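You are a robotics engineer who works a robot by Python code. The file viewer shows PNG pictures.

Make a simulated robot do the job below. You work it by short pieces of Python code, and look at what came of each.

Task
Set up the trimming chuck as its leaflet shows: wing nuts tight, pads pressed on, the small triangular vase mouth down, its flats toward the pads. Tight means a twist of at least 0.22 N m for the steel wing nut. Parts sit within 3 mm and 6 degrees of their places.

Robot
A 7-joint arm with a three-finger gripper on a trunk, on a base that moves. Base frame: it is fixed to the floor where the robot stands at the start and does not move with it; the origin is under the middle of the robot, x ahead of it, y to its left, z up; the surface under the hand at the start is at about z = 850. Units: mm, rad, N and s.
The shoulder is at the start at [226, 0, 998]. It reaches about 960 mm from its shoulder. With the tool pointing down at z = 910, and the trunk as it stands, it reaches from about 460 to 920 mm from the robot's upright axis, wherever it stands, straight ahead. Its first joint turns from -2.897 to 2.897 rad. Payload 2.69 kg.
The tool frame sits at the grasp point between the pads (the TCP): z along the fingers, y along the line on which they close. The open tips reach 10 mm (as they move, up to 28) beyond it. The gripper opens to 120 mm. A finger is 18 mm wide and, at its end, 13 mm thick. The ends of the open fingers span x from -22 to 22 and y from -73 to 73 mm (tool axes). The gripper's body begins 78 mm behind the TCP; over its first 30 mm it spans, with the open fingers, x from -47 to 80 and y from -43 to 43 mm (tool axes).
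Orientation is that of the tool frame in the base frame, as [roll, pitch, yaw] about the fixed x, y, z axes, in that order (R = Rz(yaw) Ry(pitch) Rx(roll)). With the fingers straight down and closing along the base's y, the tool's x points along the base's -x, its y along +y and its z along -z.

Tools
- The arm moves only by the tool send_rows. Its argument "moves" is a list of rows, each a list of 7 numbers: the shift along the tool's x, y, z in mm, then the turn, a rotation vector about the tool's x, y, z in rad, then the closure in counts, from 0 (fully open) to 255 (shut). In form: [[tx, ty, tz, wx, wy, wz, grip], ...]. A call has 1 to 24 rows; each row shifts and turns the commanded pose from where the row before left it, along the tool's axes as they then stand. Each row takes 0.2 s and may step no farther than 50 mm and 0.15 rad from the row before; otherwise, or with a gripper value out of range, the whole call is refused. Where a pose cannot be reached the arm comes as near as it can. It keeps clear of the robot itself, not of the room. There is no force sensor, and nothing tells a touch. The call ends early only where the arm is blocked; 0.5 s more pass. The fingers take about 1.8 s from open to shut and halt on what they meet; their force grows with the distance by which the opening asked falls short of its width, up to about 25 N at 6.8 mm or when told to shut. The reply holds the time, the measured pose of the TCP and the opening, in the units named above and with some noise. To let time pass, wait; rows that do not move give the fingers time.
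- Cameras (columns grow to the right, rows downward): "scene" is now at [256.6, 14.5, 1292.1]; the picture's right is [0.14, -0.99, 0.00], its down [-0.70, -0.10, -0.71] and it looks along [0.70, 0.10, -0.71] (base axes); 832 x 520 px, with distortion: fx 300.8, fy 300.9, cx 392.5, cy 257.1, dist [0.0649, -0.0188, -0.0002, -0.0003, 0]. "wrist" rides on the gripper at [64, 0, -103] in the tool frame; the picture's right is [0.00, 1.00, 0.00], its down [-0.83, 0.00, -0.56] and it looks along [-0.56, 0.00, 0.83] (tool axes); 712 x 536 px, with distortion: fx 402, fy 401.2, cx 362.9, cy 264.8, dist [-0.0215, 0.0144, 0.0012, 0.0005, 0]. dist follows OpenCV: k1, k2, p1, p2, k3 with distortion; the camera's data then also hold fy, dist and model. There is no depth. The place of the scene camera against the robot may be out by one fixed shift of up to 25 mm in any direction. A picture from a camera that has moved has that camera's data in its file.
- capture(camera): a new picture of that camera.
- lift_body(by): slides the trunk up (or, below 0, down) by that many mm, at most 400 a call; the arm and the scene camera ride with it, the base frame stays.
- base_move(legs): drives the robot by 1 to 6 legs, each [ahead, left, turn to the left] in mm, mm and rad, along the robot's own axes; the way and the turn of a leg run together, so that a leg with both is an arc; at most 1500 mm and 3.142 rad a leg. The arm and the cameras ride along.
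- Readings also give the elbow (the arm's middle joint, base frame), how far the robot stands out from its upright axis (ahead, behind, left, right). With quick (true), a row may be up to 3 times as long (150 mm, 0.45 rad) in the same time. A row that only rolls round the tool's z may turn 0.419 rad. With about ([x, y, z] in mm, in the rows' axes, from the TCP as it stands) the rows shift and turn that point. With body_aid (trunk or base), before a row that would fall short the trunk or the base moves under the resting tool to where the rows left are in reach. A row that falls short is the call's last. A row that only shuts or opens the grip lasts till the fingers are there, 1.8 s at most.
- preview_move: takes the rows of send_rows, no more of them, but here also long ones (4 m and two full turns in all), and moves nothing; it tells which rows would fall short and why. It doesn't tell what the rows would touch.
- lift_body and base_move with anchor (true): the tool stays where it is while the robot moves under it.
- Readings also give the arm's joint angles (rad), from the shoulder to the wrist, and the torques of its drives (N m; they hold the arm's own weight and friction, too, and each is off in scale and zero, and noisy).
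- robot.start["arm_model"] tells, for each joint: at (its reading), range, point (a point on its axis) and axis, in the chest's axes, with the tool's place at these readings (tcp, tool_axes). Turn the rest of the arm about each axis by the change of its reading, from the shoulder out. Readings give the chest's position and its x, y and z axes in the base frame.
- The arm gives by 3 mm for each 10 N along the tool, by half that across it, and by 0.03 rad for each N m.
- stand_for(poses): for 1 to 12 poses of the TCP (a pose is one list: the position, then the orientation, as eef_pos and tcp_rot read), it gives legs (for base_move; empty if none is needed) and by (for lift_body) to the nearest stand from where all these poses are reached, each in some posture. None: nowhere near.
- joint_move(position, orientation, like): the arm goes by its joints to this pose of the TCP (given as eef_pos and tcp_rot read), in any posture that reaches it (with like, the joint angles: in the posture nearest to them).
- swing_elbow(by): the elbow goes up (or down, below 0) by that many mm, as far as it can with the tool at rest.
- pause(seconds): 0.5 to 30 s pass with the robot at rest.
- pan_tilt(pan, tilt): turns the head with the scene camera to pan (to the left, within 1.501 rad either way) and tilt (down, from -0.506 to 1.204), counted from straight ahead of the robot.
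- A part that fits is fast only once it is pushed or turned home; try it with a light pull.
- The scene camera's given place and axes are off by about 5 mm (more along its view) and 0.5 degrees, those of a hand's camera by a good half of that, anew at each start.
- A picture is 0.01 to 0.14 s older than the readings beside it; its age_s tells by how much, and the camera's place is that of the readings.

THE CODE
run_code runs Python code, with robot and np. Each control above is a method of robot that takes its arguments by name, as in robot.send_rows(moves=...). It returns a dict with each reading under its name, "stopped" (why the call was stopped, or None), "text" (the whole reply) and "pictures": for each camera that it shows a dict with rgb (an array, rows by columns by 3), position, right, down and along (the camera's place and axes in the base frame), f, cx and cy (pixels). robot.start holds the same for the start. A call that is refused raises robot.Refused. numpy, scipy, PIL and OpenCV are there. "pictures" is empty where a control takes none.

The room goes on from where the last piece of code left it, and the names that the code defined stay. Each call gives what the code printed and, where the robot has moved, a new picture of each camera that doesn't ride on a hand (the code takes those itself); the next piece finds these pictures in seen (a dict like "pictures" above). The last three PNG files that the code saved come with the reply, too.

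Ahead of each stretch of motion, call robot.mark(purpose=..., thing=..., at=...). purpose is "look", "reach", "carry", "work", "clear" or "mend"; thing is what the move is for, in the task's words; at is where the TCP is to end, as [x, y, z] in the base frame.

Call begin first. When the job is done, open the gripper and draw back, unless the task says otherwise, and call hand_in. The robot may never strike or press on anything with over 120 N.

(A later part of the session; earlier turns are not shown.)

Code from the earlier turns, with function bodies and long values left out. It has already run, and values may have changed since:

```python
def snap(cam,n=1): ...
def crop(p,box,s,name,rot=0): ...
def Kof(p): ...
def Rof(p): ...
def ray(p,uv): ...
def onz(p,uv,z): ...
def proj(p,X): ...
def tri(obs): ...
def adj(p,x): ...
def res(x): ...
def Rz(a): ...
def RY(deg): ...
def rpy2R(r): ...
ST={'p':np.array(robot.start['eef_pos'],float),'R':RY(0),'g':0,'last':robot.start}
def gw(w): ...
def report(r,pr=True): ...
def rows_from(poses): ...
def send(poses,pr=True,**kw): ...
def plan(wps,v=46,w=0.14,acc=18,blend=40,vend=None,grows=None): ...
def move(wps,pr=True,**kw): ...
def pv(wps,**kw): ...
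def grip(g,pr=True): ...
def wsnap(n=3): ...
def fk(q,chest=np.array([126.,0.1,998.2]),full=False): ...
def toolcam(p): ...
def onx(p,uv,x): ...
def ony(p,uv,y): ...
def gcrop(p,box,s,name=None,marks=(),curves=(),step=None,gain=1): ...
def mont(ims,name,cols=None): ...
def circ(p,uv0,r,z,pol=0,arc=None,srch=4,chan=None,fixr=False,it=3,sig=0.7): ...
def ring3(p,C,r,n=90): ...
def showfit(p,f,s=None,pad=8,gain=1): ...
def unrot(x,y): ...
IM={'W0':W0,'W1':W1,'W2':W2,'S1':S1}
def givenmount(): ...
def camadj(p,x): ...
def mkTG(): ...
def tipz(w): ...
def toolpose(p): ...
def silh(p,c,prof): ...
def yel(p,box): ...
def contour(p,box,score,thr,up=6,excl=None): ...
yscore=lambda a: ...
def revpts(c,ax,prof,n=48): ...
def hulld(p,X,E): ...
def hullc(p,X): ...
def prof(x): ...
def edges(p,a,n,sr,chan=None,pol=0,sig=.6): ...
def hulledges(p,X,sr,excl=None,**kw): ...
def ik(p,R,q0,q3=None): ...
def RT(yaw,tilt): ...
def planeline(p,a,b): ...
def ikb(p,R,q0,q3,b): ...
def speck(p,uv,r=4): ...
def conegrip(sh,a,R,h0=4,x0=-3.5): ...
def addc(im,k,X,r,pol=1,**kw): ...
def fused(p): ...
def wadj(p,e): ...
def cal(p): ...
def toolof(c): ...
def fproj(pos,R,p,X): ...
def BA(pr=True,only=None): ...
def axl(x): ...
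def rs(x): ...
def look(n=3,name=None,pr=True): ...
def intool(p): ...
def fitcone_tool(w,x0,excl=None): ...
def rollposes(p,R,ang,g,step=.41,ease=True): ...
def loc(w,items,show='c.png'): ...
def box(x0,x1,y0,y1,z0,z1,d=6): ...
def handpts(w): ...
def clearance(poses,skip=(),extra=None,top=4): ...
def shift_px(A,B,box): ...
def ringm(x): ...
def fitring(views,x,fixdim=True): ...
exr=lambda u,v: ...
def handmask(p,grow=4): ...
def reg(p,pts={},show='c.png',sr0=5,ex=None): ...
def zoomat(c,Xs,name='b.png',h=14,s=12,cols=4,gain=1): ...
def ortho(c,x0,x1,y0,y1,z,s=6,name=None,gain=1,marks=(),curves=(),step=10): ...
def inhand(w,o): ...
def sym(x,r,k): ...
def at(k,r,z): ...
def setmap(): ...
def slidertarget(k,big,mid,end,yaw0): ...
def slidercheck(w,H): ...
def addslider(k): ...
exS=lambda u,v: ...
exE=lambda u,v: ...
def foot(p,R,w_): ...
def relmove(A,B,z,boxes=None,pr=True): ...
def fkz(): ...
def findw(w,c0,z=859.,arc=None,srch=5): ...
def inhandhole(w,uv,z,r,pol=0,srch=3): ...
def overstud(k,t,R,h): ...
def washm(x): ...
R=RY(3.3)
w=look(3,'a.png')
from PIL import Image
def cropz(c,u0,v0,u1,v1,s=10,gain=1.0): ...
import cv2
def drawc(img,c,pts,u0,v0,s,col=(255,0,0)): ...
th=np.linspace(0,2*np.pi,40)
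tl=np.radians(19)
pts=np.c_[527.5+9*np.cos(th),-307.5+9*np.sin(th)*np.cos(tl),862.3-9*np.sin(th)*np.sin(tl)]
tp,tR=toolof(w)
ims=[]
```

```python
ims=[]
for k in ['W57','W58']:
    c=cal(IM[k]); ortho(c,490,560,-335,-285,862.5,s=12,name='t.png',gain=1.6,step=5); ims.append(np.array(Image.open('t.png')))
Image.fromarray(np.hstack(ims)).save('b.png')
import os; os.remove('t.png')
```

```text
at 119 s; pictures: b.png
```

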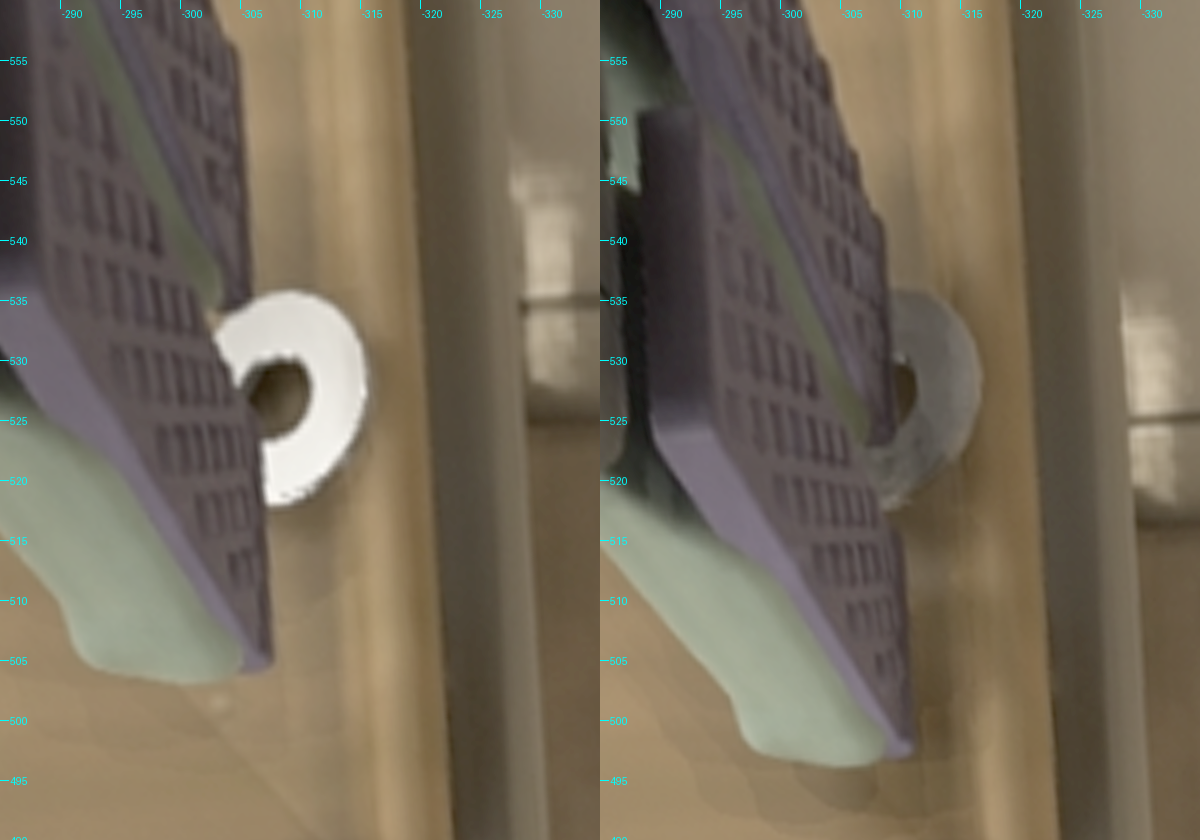

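```python
robot.mark(purpose='work',thing='washer 2',at=[517.8,-304,886])
ey=R[:,1]; print(ey)
p0=np.array([519.3,-330.5,0]); 
def P_(d,z): q=p0+ey*d; q[2]=z; return q
poses=[(P_(0,888.0),R,ST['g']),(P_(1.5,887.3),R,ST['g']),(P_(4,886.0),R,ST['g']),(P_(7,885.2),R,ST['g']),(P_(12,885.0),R,ST['g']),(P_(18,885.0),R,ST['g']),(P_(24,885.0),R,ST['g']),(P_(27,885.0),R,ST['g'])]
send(poses)
w=look(3,'a.png')
```

```text
[-0.06  1.    0.  ]
t 121.1 p [ 518.9 -303.9  887.3] err [ 1.15 -0.36  2.3 ] rot err deg [ 0.03  0.12 -0.23] w 40.0 g 170 
   q [1.735, 1.696, -1.244, 2.306, -1.255, 1.726, -2.58] tq [-0.22, 11.96, 8.32, -3.29, -0.01, 0.06, 0.06] stop None
W59 tool [ 518.19 -303.73  886.63] err [ 0.45 -0.19  1.63] rot [ 0.03  0.1  -0.22]
at 121 s; pictures: scene, a.png
```

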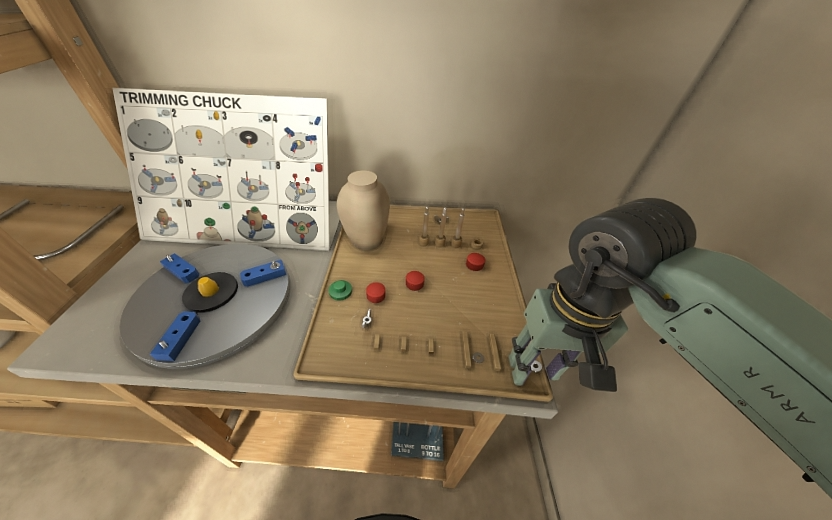

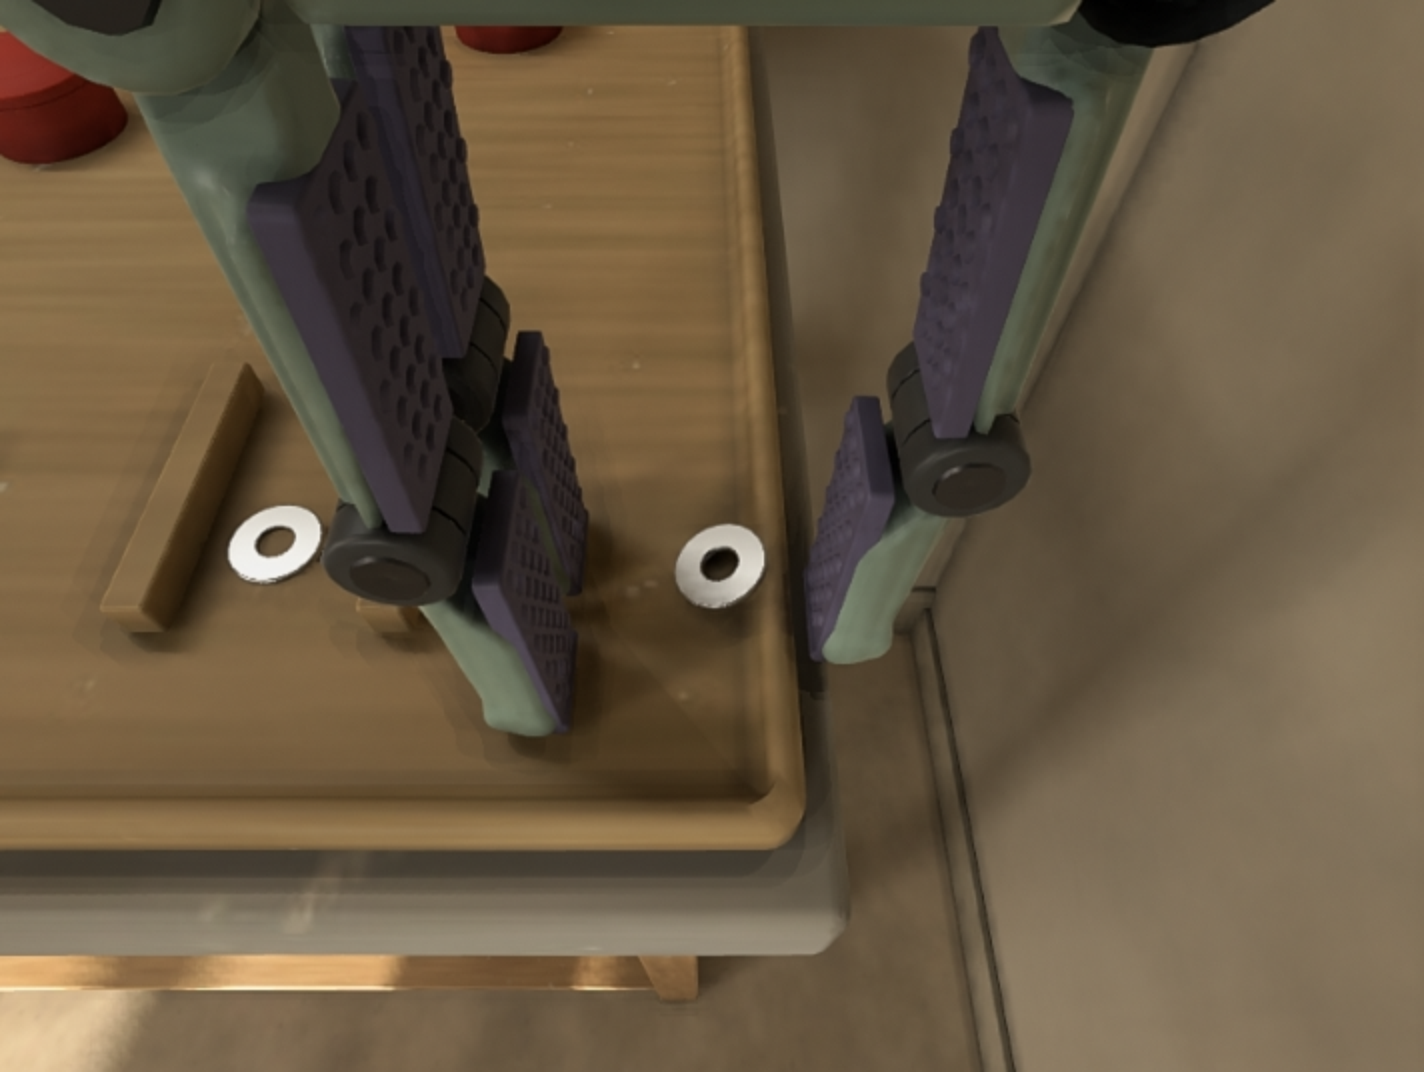

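```python
ims=[]
for k in ['W57','W59']:
    c=cal(IM[k]); ortho(c,490,560,-335,-275,862.5,s=12,name='t.png',gain=1.0,step=5); ims.append(np.array(Image.open('t.png')))
Image.fromarray(np.hstack(ims)).save('b.png'); os.remove('t.png')
c=cal(IM['W59']); im=cropz(c,315,220,395,290,14,1.0); drawc(im,c,pts,315,220,14); Image.fromarray(im[::-1,::-1]).save('c.png')
```

```text
at 121 s; pictures: b.png, c.png
```

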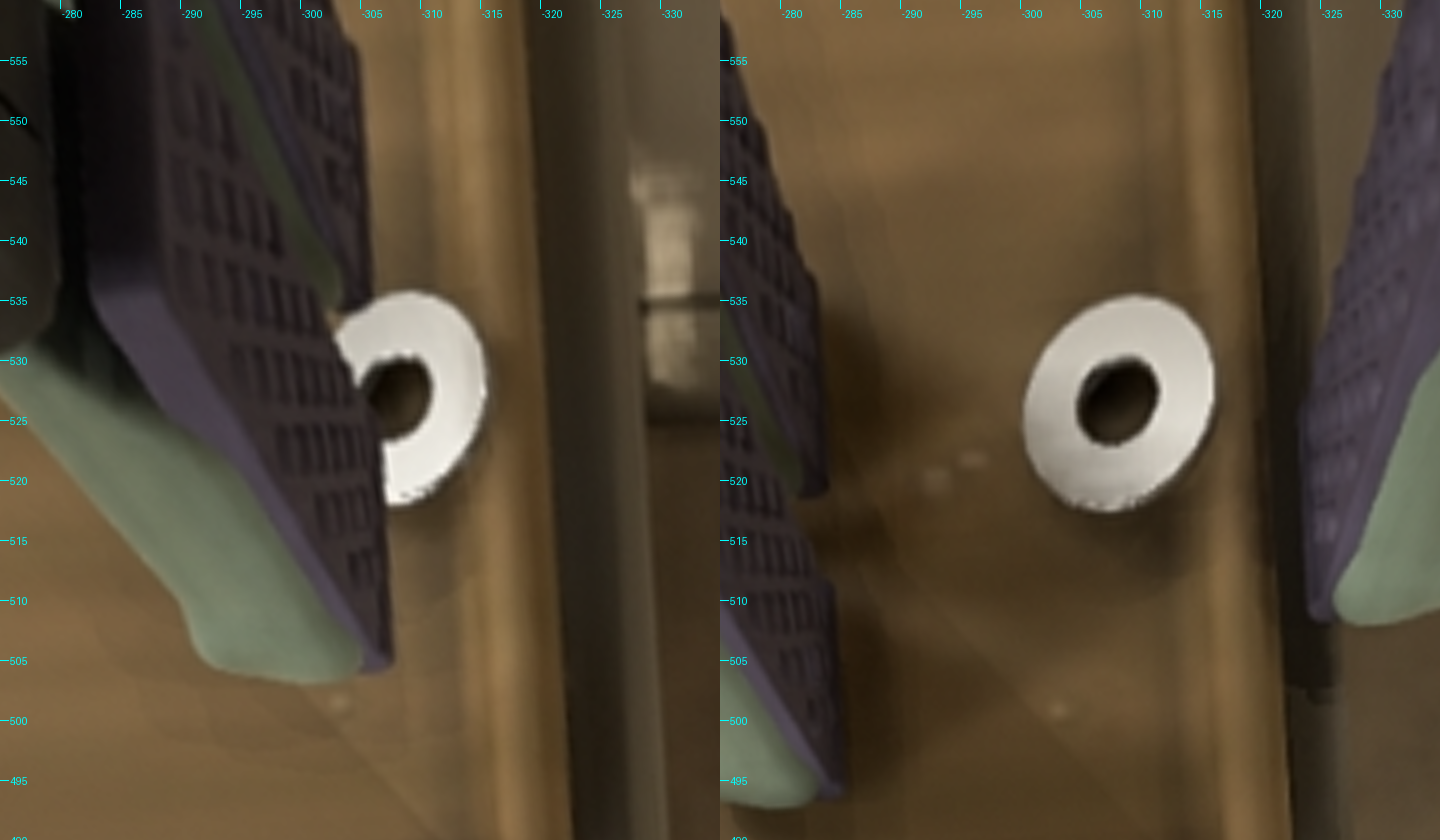

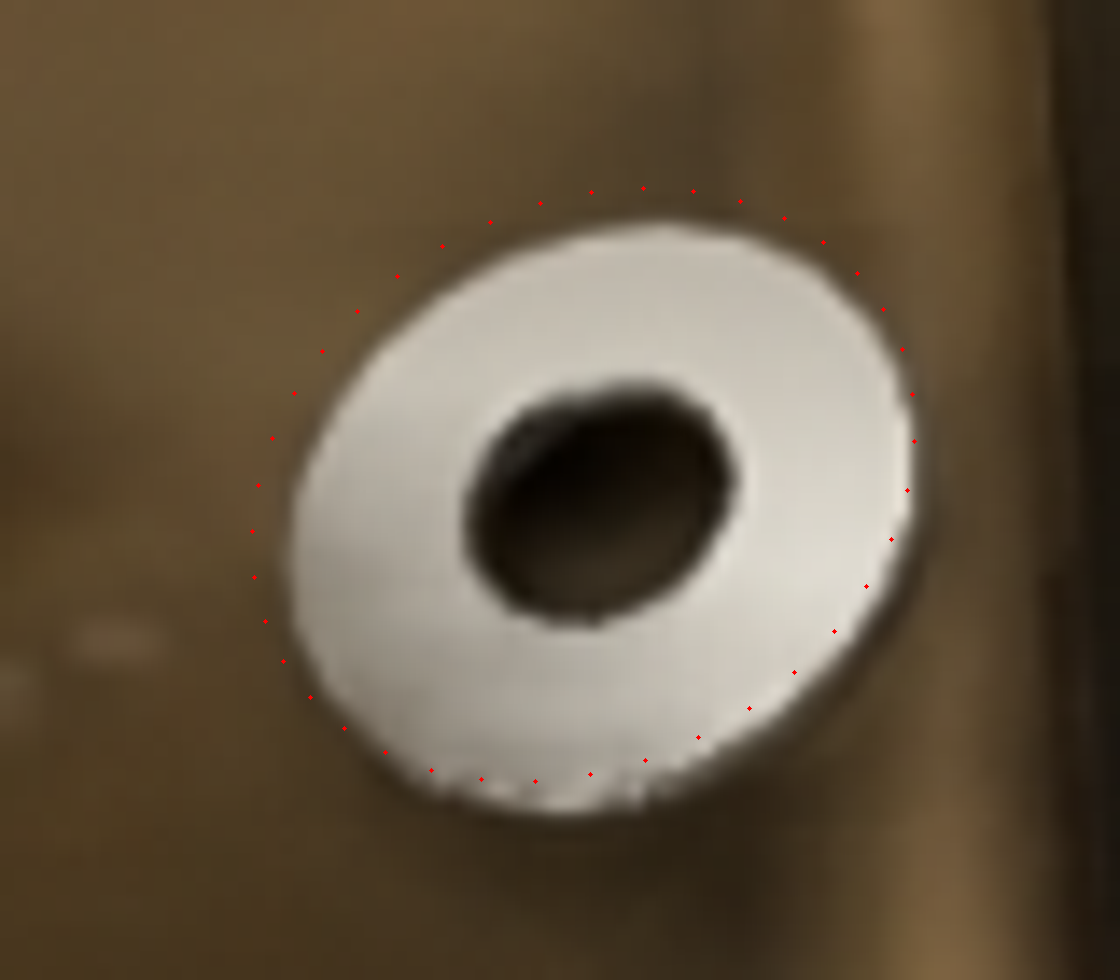

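```python
from scipy.optimize import least_squares
from scipy import ndimage as ndi
def edgepts(c,uv0,rad=26,thr=None,arc=None):
    g=c['rgb'].astype(float)[:,:,2]
    out=[];inn=[]
    for a in np.radians(np.arange(0,360,8)):
        rr=np.arange(0,rad,0.25)
        u=uv0[0]+rr*np.cos(a); v=uv0[1]+rr*np.sin(a)
        s=ndi.map_coordinates(g,[v,u],order=1)
        m=s.max()
        if m<110: continue
        on=np.where(s>(m*0.5+15))[0]
        i0,i1=on[0],on[-1]
        if i1>=len(rr)-2: continue
        out.append((u[i1]+.125*np.cos(a),v[i1]+.125*np.sin(a))); inn.append((u[i0],v[i0]))
    return np.array(out),np.array(inn)
c=cal(IM['W59']); uv0=proj(c,np.array([526.5,-308,862.3])).ravel()
o59,i59=edgepts(c,uv0,30)
def circ3(x,r,n=200):
    cen=x[:3]; nn=np.array([x[3],x[4],1.]); nn/=np.linalg.norm(nn)
    a=np.cross([0,1,0],nn); a/=np.linalg.norm(a); b=np.cross(nn,a)
    t=np.linspace(0,2*np.pi,n); return cen+r*(np.outer(np.cos(t),a)+np.outer(np.sin(t),b))
def res(x,c,o,r):
    uv=proj(c,circ3(x,r,720)); d=np.linalg.norm(o[:,None]-uv[None],axis=2); return d.min(1)
for r in (8.9,9.0):
  f=least_squares(lambda x:res(x,c,o59,r),[526.5,-308,862.3,0,0.45],loss='soft_l1',f_scale=.3)
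  print(r,f.x,np.degrees(np.arctan(np.hypot(*f.x[3:]))),np.sqrt(np.mean(f.fun**2)))
# washer B as a reference for height
uvb=proj(c,np.array([530.3,-223,859])).ravel(); ob,ib=edgepts(c,uvb,30)
for r in (8.9,9.0):
  f2=least_squares(lambda x:res(np.r_[x,0,0],c,ob,r),[530.3,-223,859],loss='soft_l1',f_scale=.3); print('B',r,f2.x,np.sqrt(np.mean(f2.fun**2)))
for k in ['W53','W54','W55','W56']: print(k,toolof(cal(IM[k]))[0])
im=cropz(c,315,220,395,290,14,1.0); drawc(im,c,circ3(f.x,9,60),315,220,14); Image.fromarray(im[::-1,::-1]).save('c.png')
```

```text
8.9 [ 531.24 -308.03  854.98   -0.05    0.35] 19.294435370783308 0.2884950902163595
9.0 [ 532.22 -308.03  853.43   -0.05    0.35] 19.321788945630153 0.2862425375092743
B 8.9 [ 532.32 -220.25  853.79] 0.2598737051971913
B 9.0 [ 533.24 -219.26  852.32] 0.25932157817576473
W53 [641.95 160.62 931.09]
W54 [642.56 161.67 918.48]
W55 [642.56 161.68 918.48]
W56 [ 520.04 -330.7   910.99]
at 121 s; pictures: c.png
```

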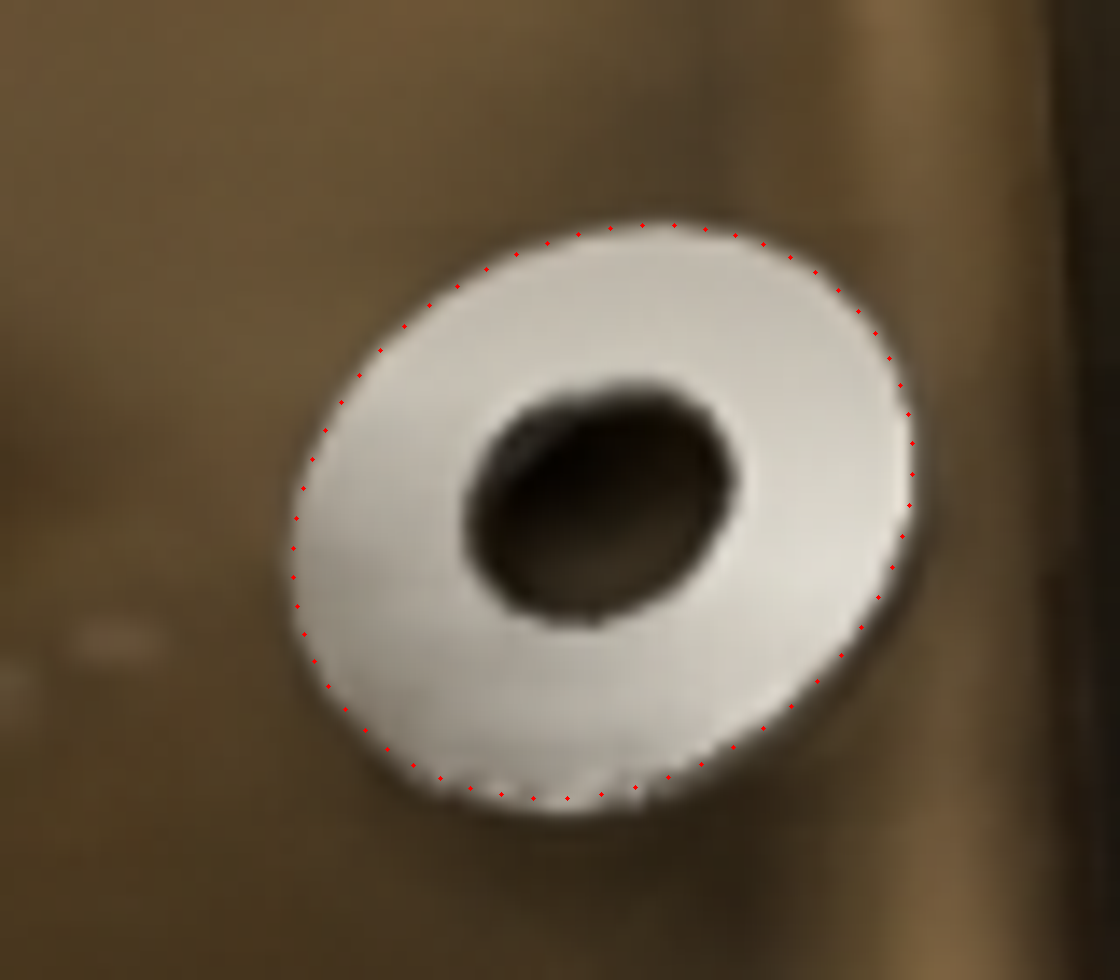

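```python
robot.mark(purpose='mend',thing='washer 2',at=[520,-306.3,889.5])
g25=gw(25); g40=ST['g']
pa=ST['p'].copy()
poses=[(np.r_[pa[:2]+[.5,-.5],889.5],R,g40),(np.array([519.3,-305.2,892.8]),R,g40),(np.array([519.9,-306.2,893]),R,g25),(np.array([520,-306.4,892.6]),R,g25),(np.array([520,-306.4,891]),R,g25),(np.array([520,-306.4,889.0]),R,g25)]
send(poses)
w=look(3,'a.png')
ortho(w,490,560,-335,-275,862.5,s=14,name='b.png',gain=1.0,step=5)
```

```text
t 122.6 p [ 522.3 -305.5  891.6] err [2.3 0.9 2.6] rot err deg [ 0.03  0.12 -0.23] w 25.3 g 202 
   q [1.73, 1.7, -1.236, 2.29, -1.248, 1.733, -2.588] tq [0.13, 11.26, 7.35, -2.77, -0.05, -0.18, 0.15] stop None
W60 tool [ 520.95 -305.38  890.97] err [0.95 1.02 1.97] rot [ 0.04  0.07 -0.18]
at 123 s; pictures: scene, a.png, b.png
```

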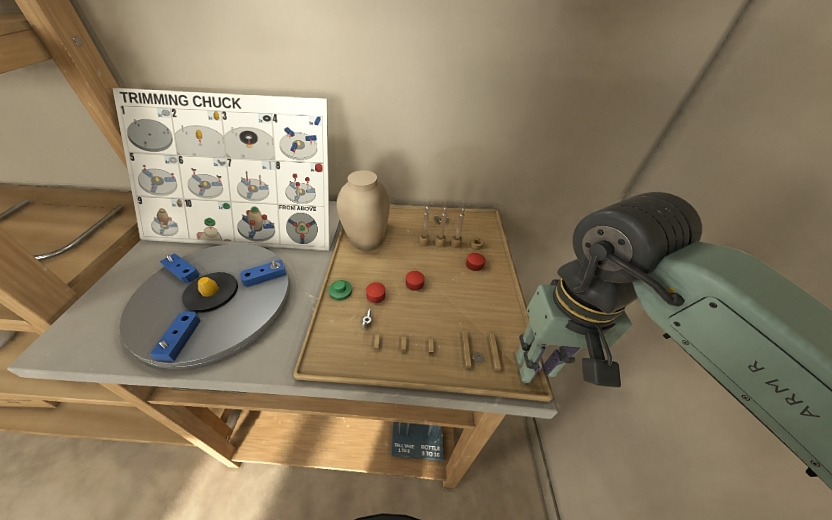

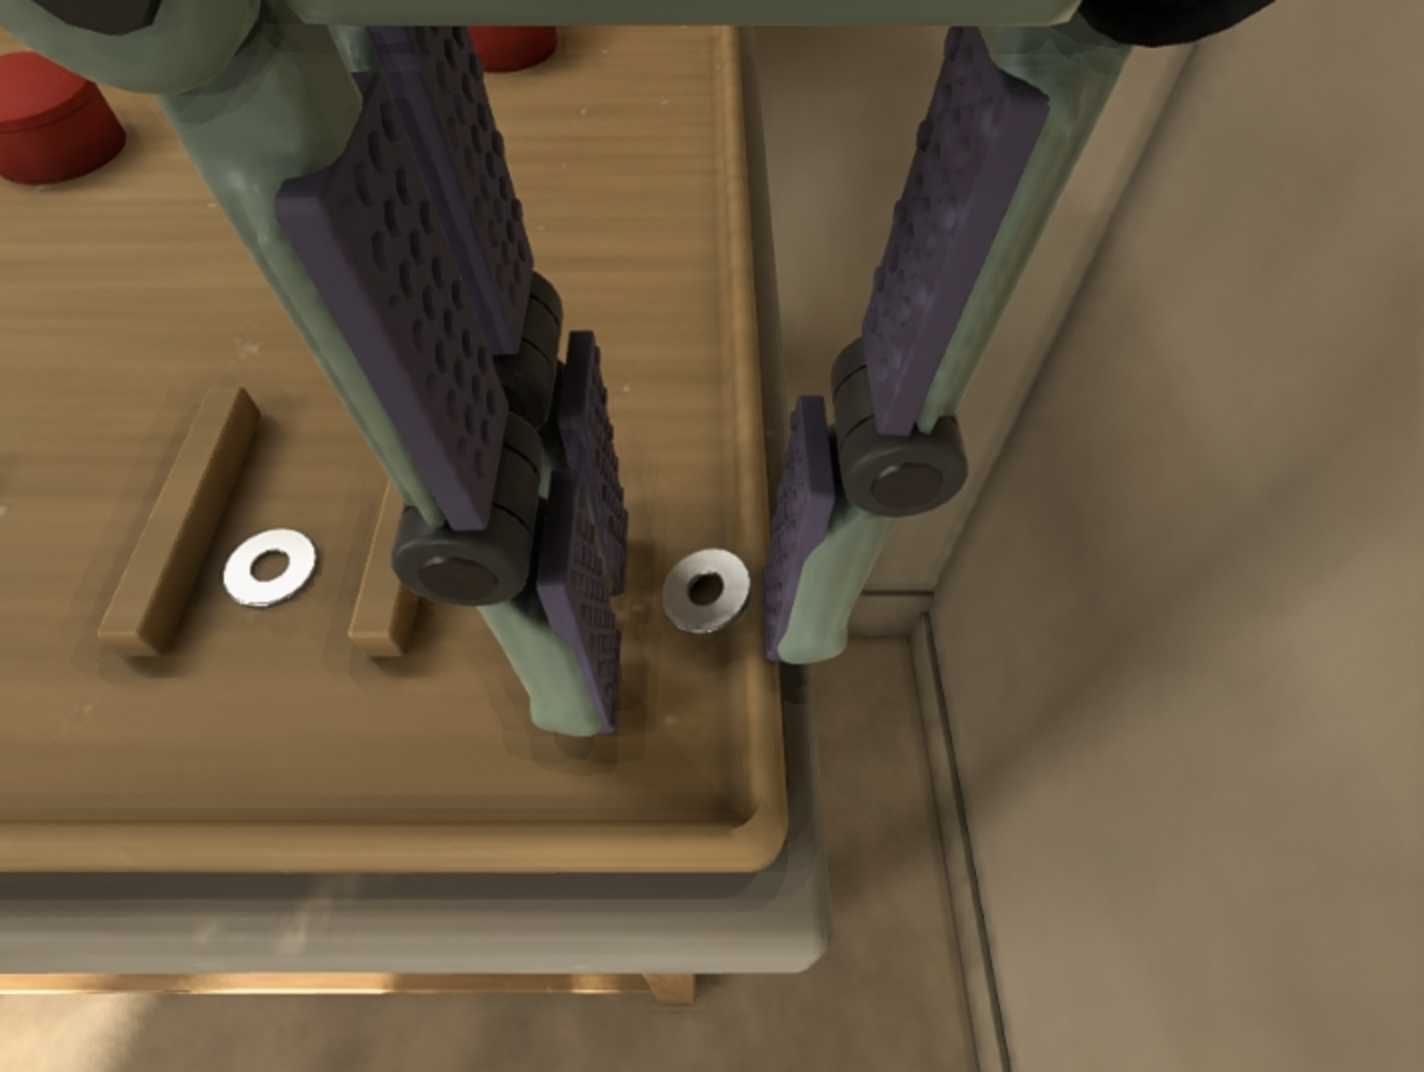

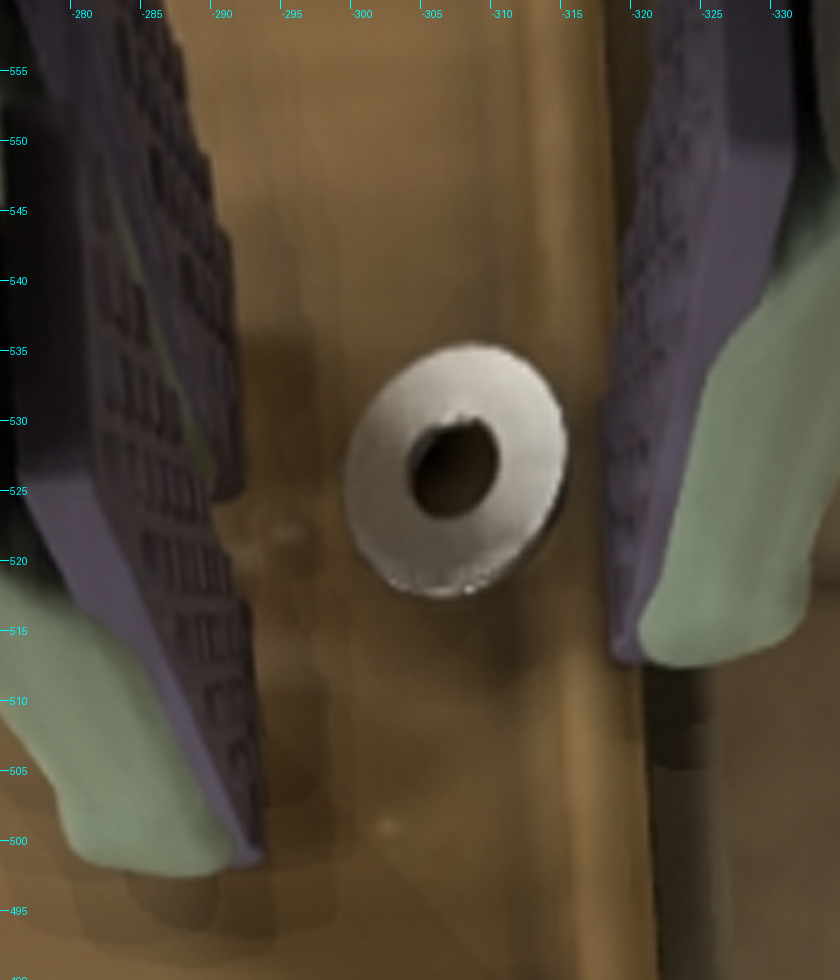

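```python
robot.mark(purpose='mend',thing='washer 2',at=[519,-287,889])
p0=np.array([520,-306.4,0])
poses=[(P_(d,z),R,g25) for d,z in [(3,889.0),(8,888.9),(14,888.8),(18,888.8),(20,888.8)]]
send(poses)
w=look(3,'a.png')
ortho(w,490,560,-325,-255,859,s=14,name='b.png',gain=1.0,step=5)
```

```text
t 124.0 p [ 520.5 -286.5  889.9] err [ 1.65 -0.07  1.1 ] rot err deg [ 0.09  0.01 -0.  ] w 25.3 g 202 
   q [1.702, 1.709, -1.23, 2.323, -1.232, 1.719, -2.525] tq [0.3, 11.69, 8.68, -3.37, 0.03, -0.07, 0.09] stop None
W61 tool [ 520.29 -285.58  889.74] err [1.44 0.85 0.94] rot [0.13 0.05 0.01]
at 124 s; pictures: scene, a.png, b.png
```

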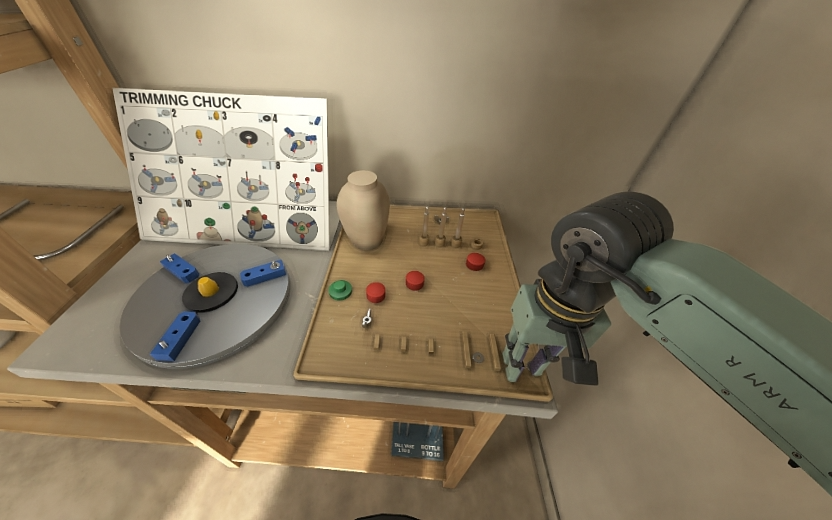

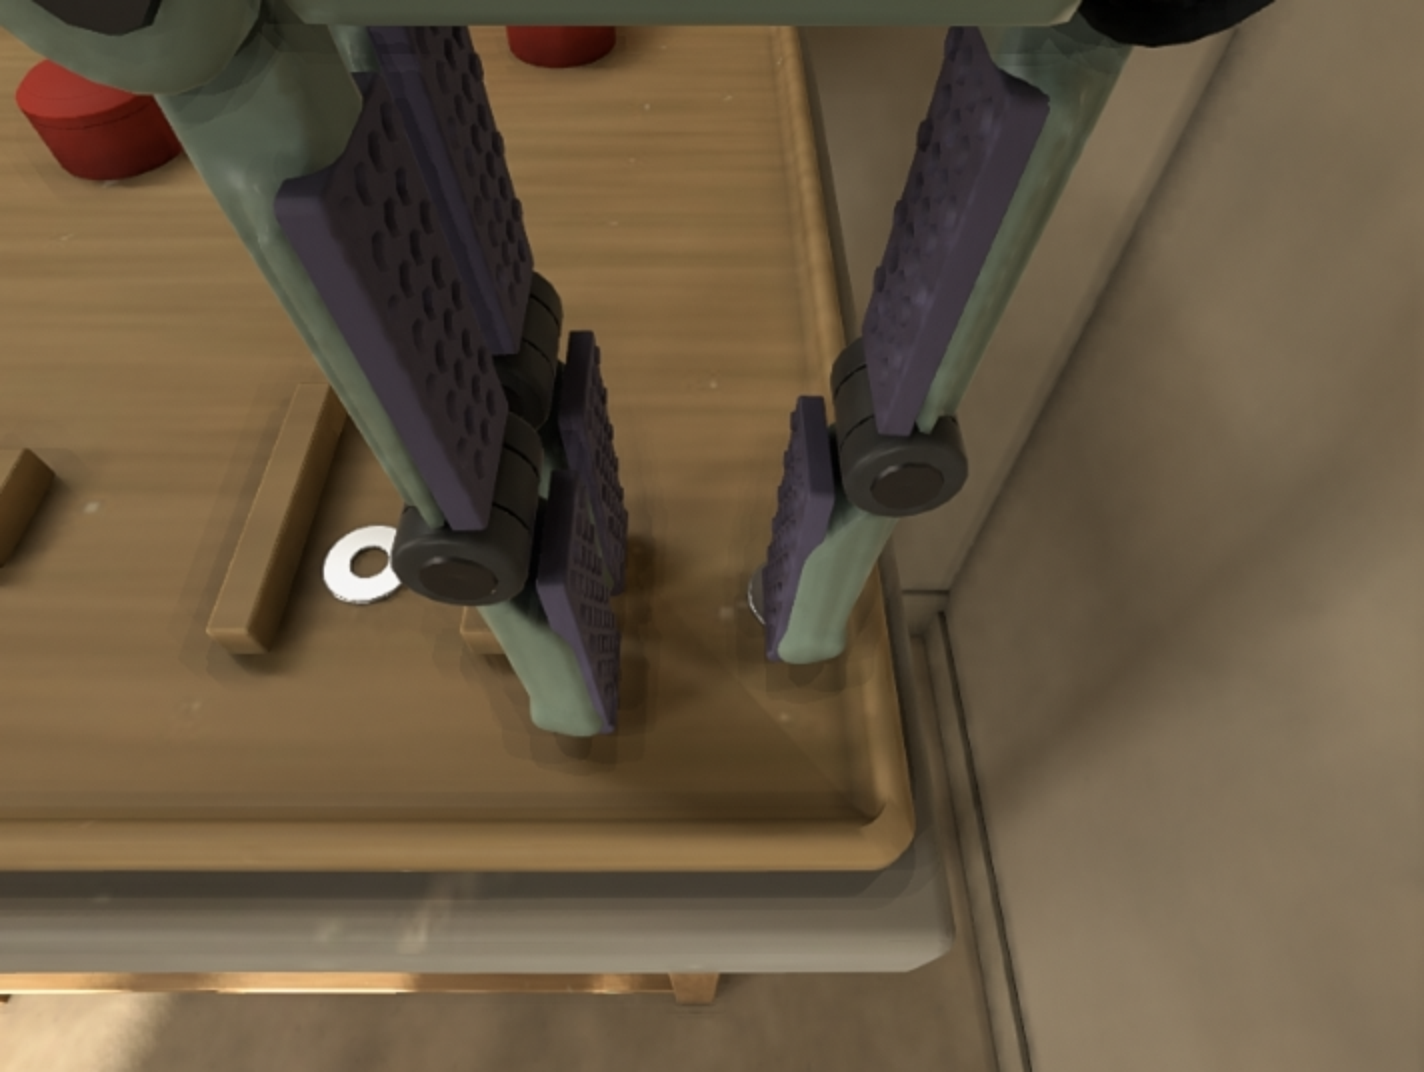

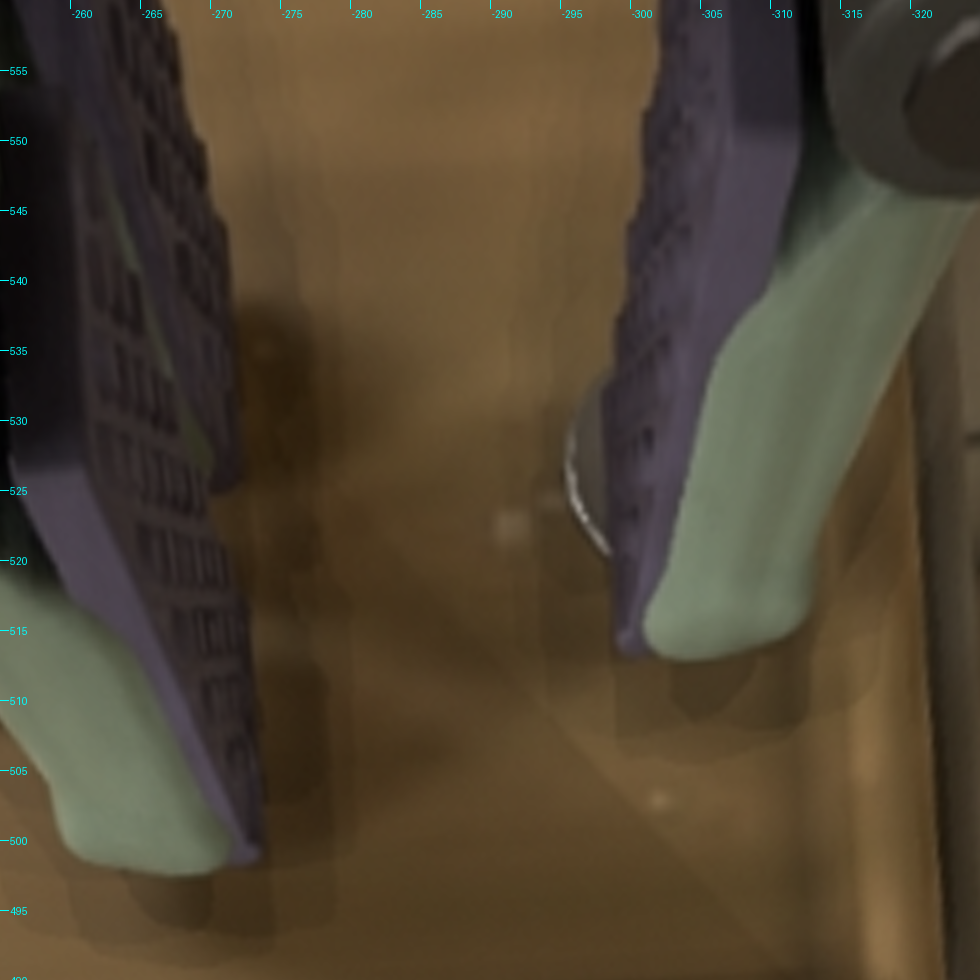

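```python
robot.mark(purpose='mend',thing='washer 2',at=[522,-276,886])
p0=np.array([522.3,-286.6,0])
poses=[(P_(0,888.0),R,g25),(P_(0,885.6),R,g25),(P_(0.5,885.5),R,g25),(P_(2.5,885.5),R,gw(21)),(P_(5,885.5),R,gw(17)),(P_(7.5,885.5),R,gw(12.5)),(P_(10,885.5),R,gw(8)),(P_(10.5,885.5),R,gw(8))]
send(poses)
w=look(3,'a.png')
ortho(w,490,560,-325,-255,859,s=14,name='b.png',gain=1.0,step=5)
```

```text
t 125.9 p [ 523.6 -275.   887.6] err [1.9  1.12 2.1 ] rot err deg [-0.1   0.11 -0.23] w 8.2 g 238 
   q [1.676, 1.714, -1.239, 2.337, -1.236, 1.709, -2.487] tq [-0.42, 12.06, 8.31, -3.4, 0.04, -0.15, 0.07] stop None
W62 tool [ 522.98 -275.52  887.48] err [1.29 0.6  1.98] rot [-0.09  0.19 -0.25]
at 126 s; pictures: scene, a.png, b.png
```

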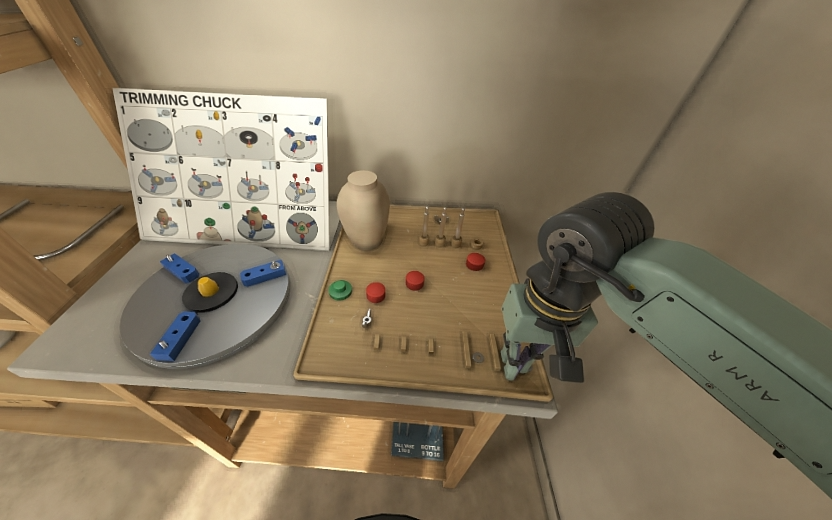

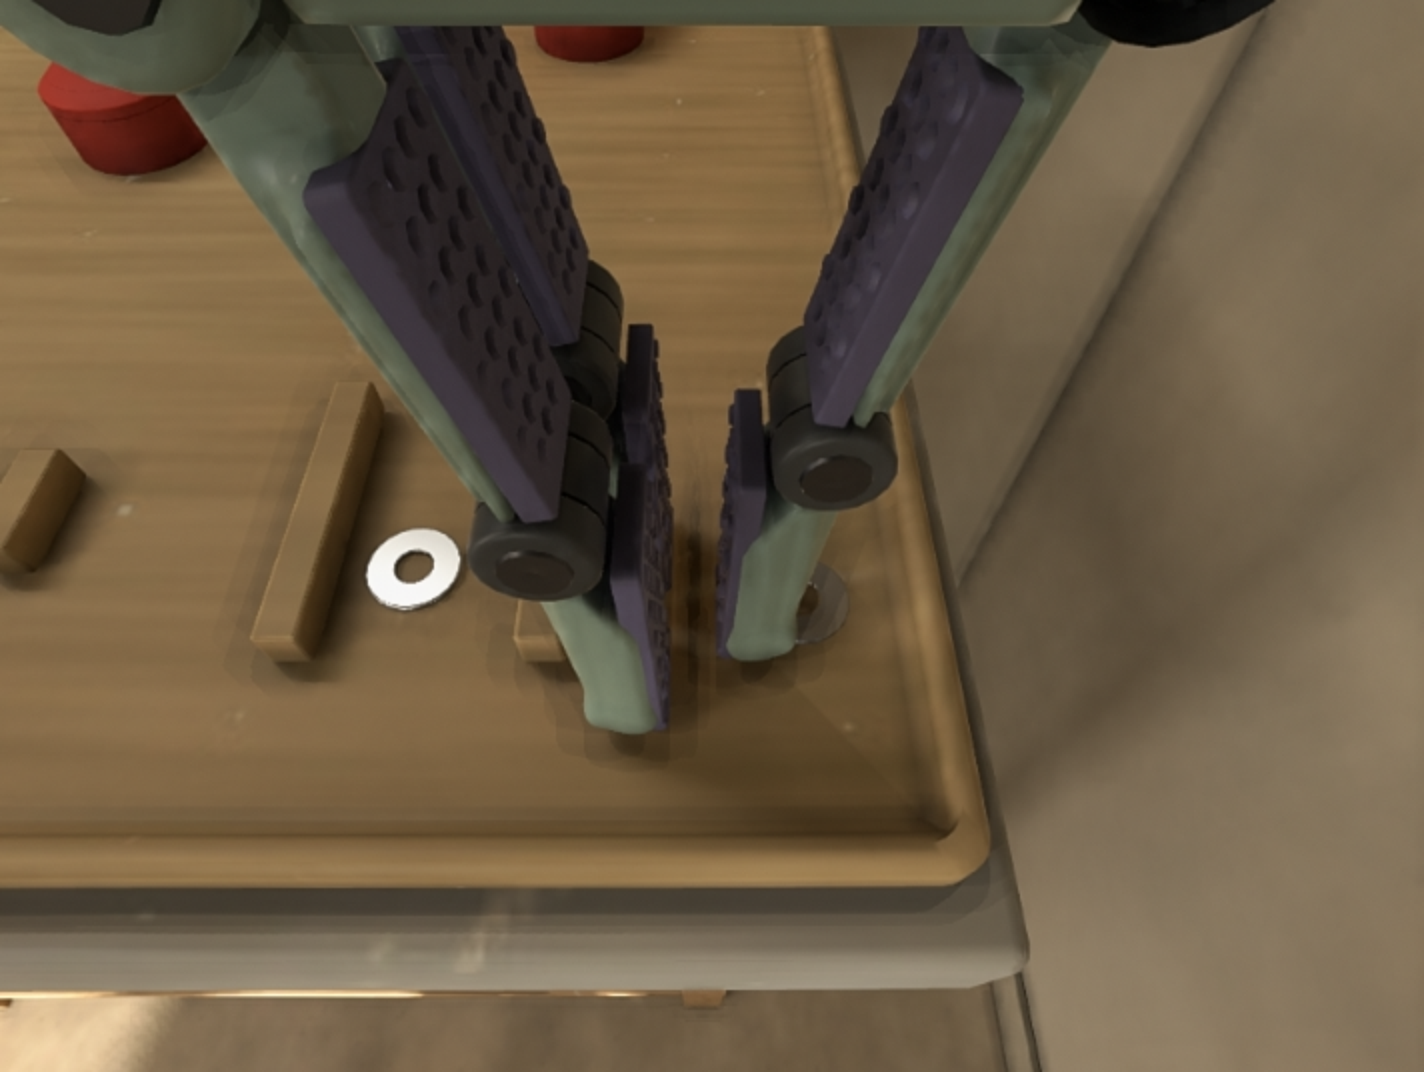

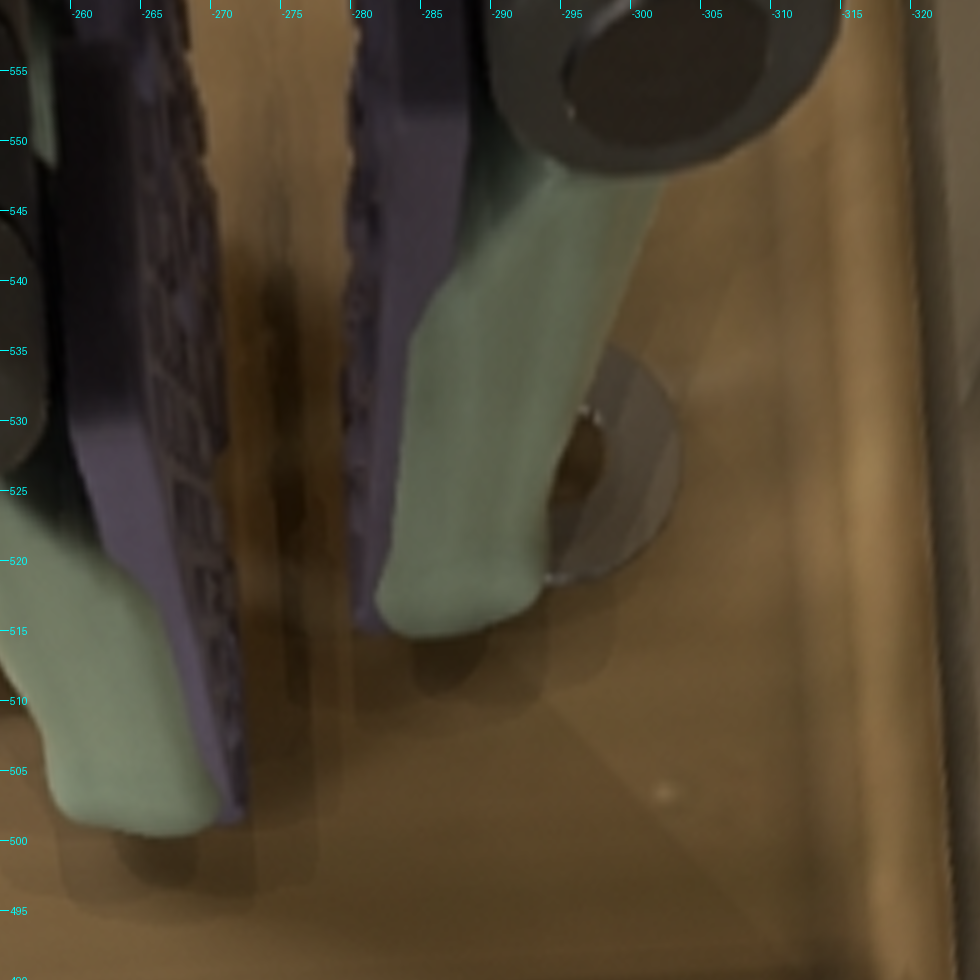

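```python
R=RY(-56.7); ex_,ey=R[:,0],R[:,1]
cw=np.array([527.2,-294.5,0])
tgt=cw+6.5*ex_-np.array([1.1,.6,0]); tgt[2]=892
robot.mark(purpose='reach',thing='washer 2',at=list(np.r_[tgt[:2],885]))
pa=ST['p'].copy()
move([(np.r_[pa[:2],898],None,None),(np.r_[(pa[:2]+tgt[:2])/2,902],RY(-25),g25),(np.r_[tgt[:2],899],R,g25),(tgt,R,g25)],blend=8)
w=look(3,'a.png')
f=findw(w,cw+[0,0,859])
tp,tR=toolof(w)
ortho(w,485,565,-325,-245,858,s=12,name='b.png',gain=1.2,step=5,curves=[np.c_[q[:,:2],np.full(len(q),858.)] for q in foot(tp,tR,25.3)])
```

```text
t 128.4 p [ 523.8 -290.1  892. ] err [ 1.27 -0.43  0.  ] rot err deg [ 0.14  0.2  -0.11] w 24.8 g 202 
   q [1.751, 1.887, -1.297, 2.304, -1.152, 1.559, -1.557] tq [-0.12, 11.38, 8.13, -4.34, -0.12, -0.14, 0.08] stop None
W63 tool [ 523.7  -289.02  891.9 ] err [ 1.17  0.65 -0.1 ] rot [ 0.12  0.24 -0.12]
washer [ 526.29 -293.85  859.  ] r 8.74 rms 0.23 in tool [-5.6  -0.4  32.88]
at 128 s; pictures: scene, a.png, b.png
```

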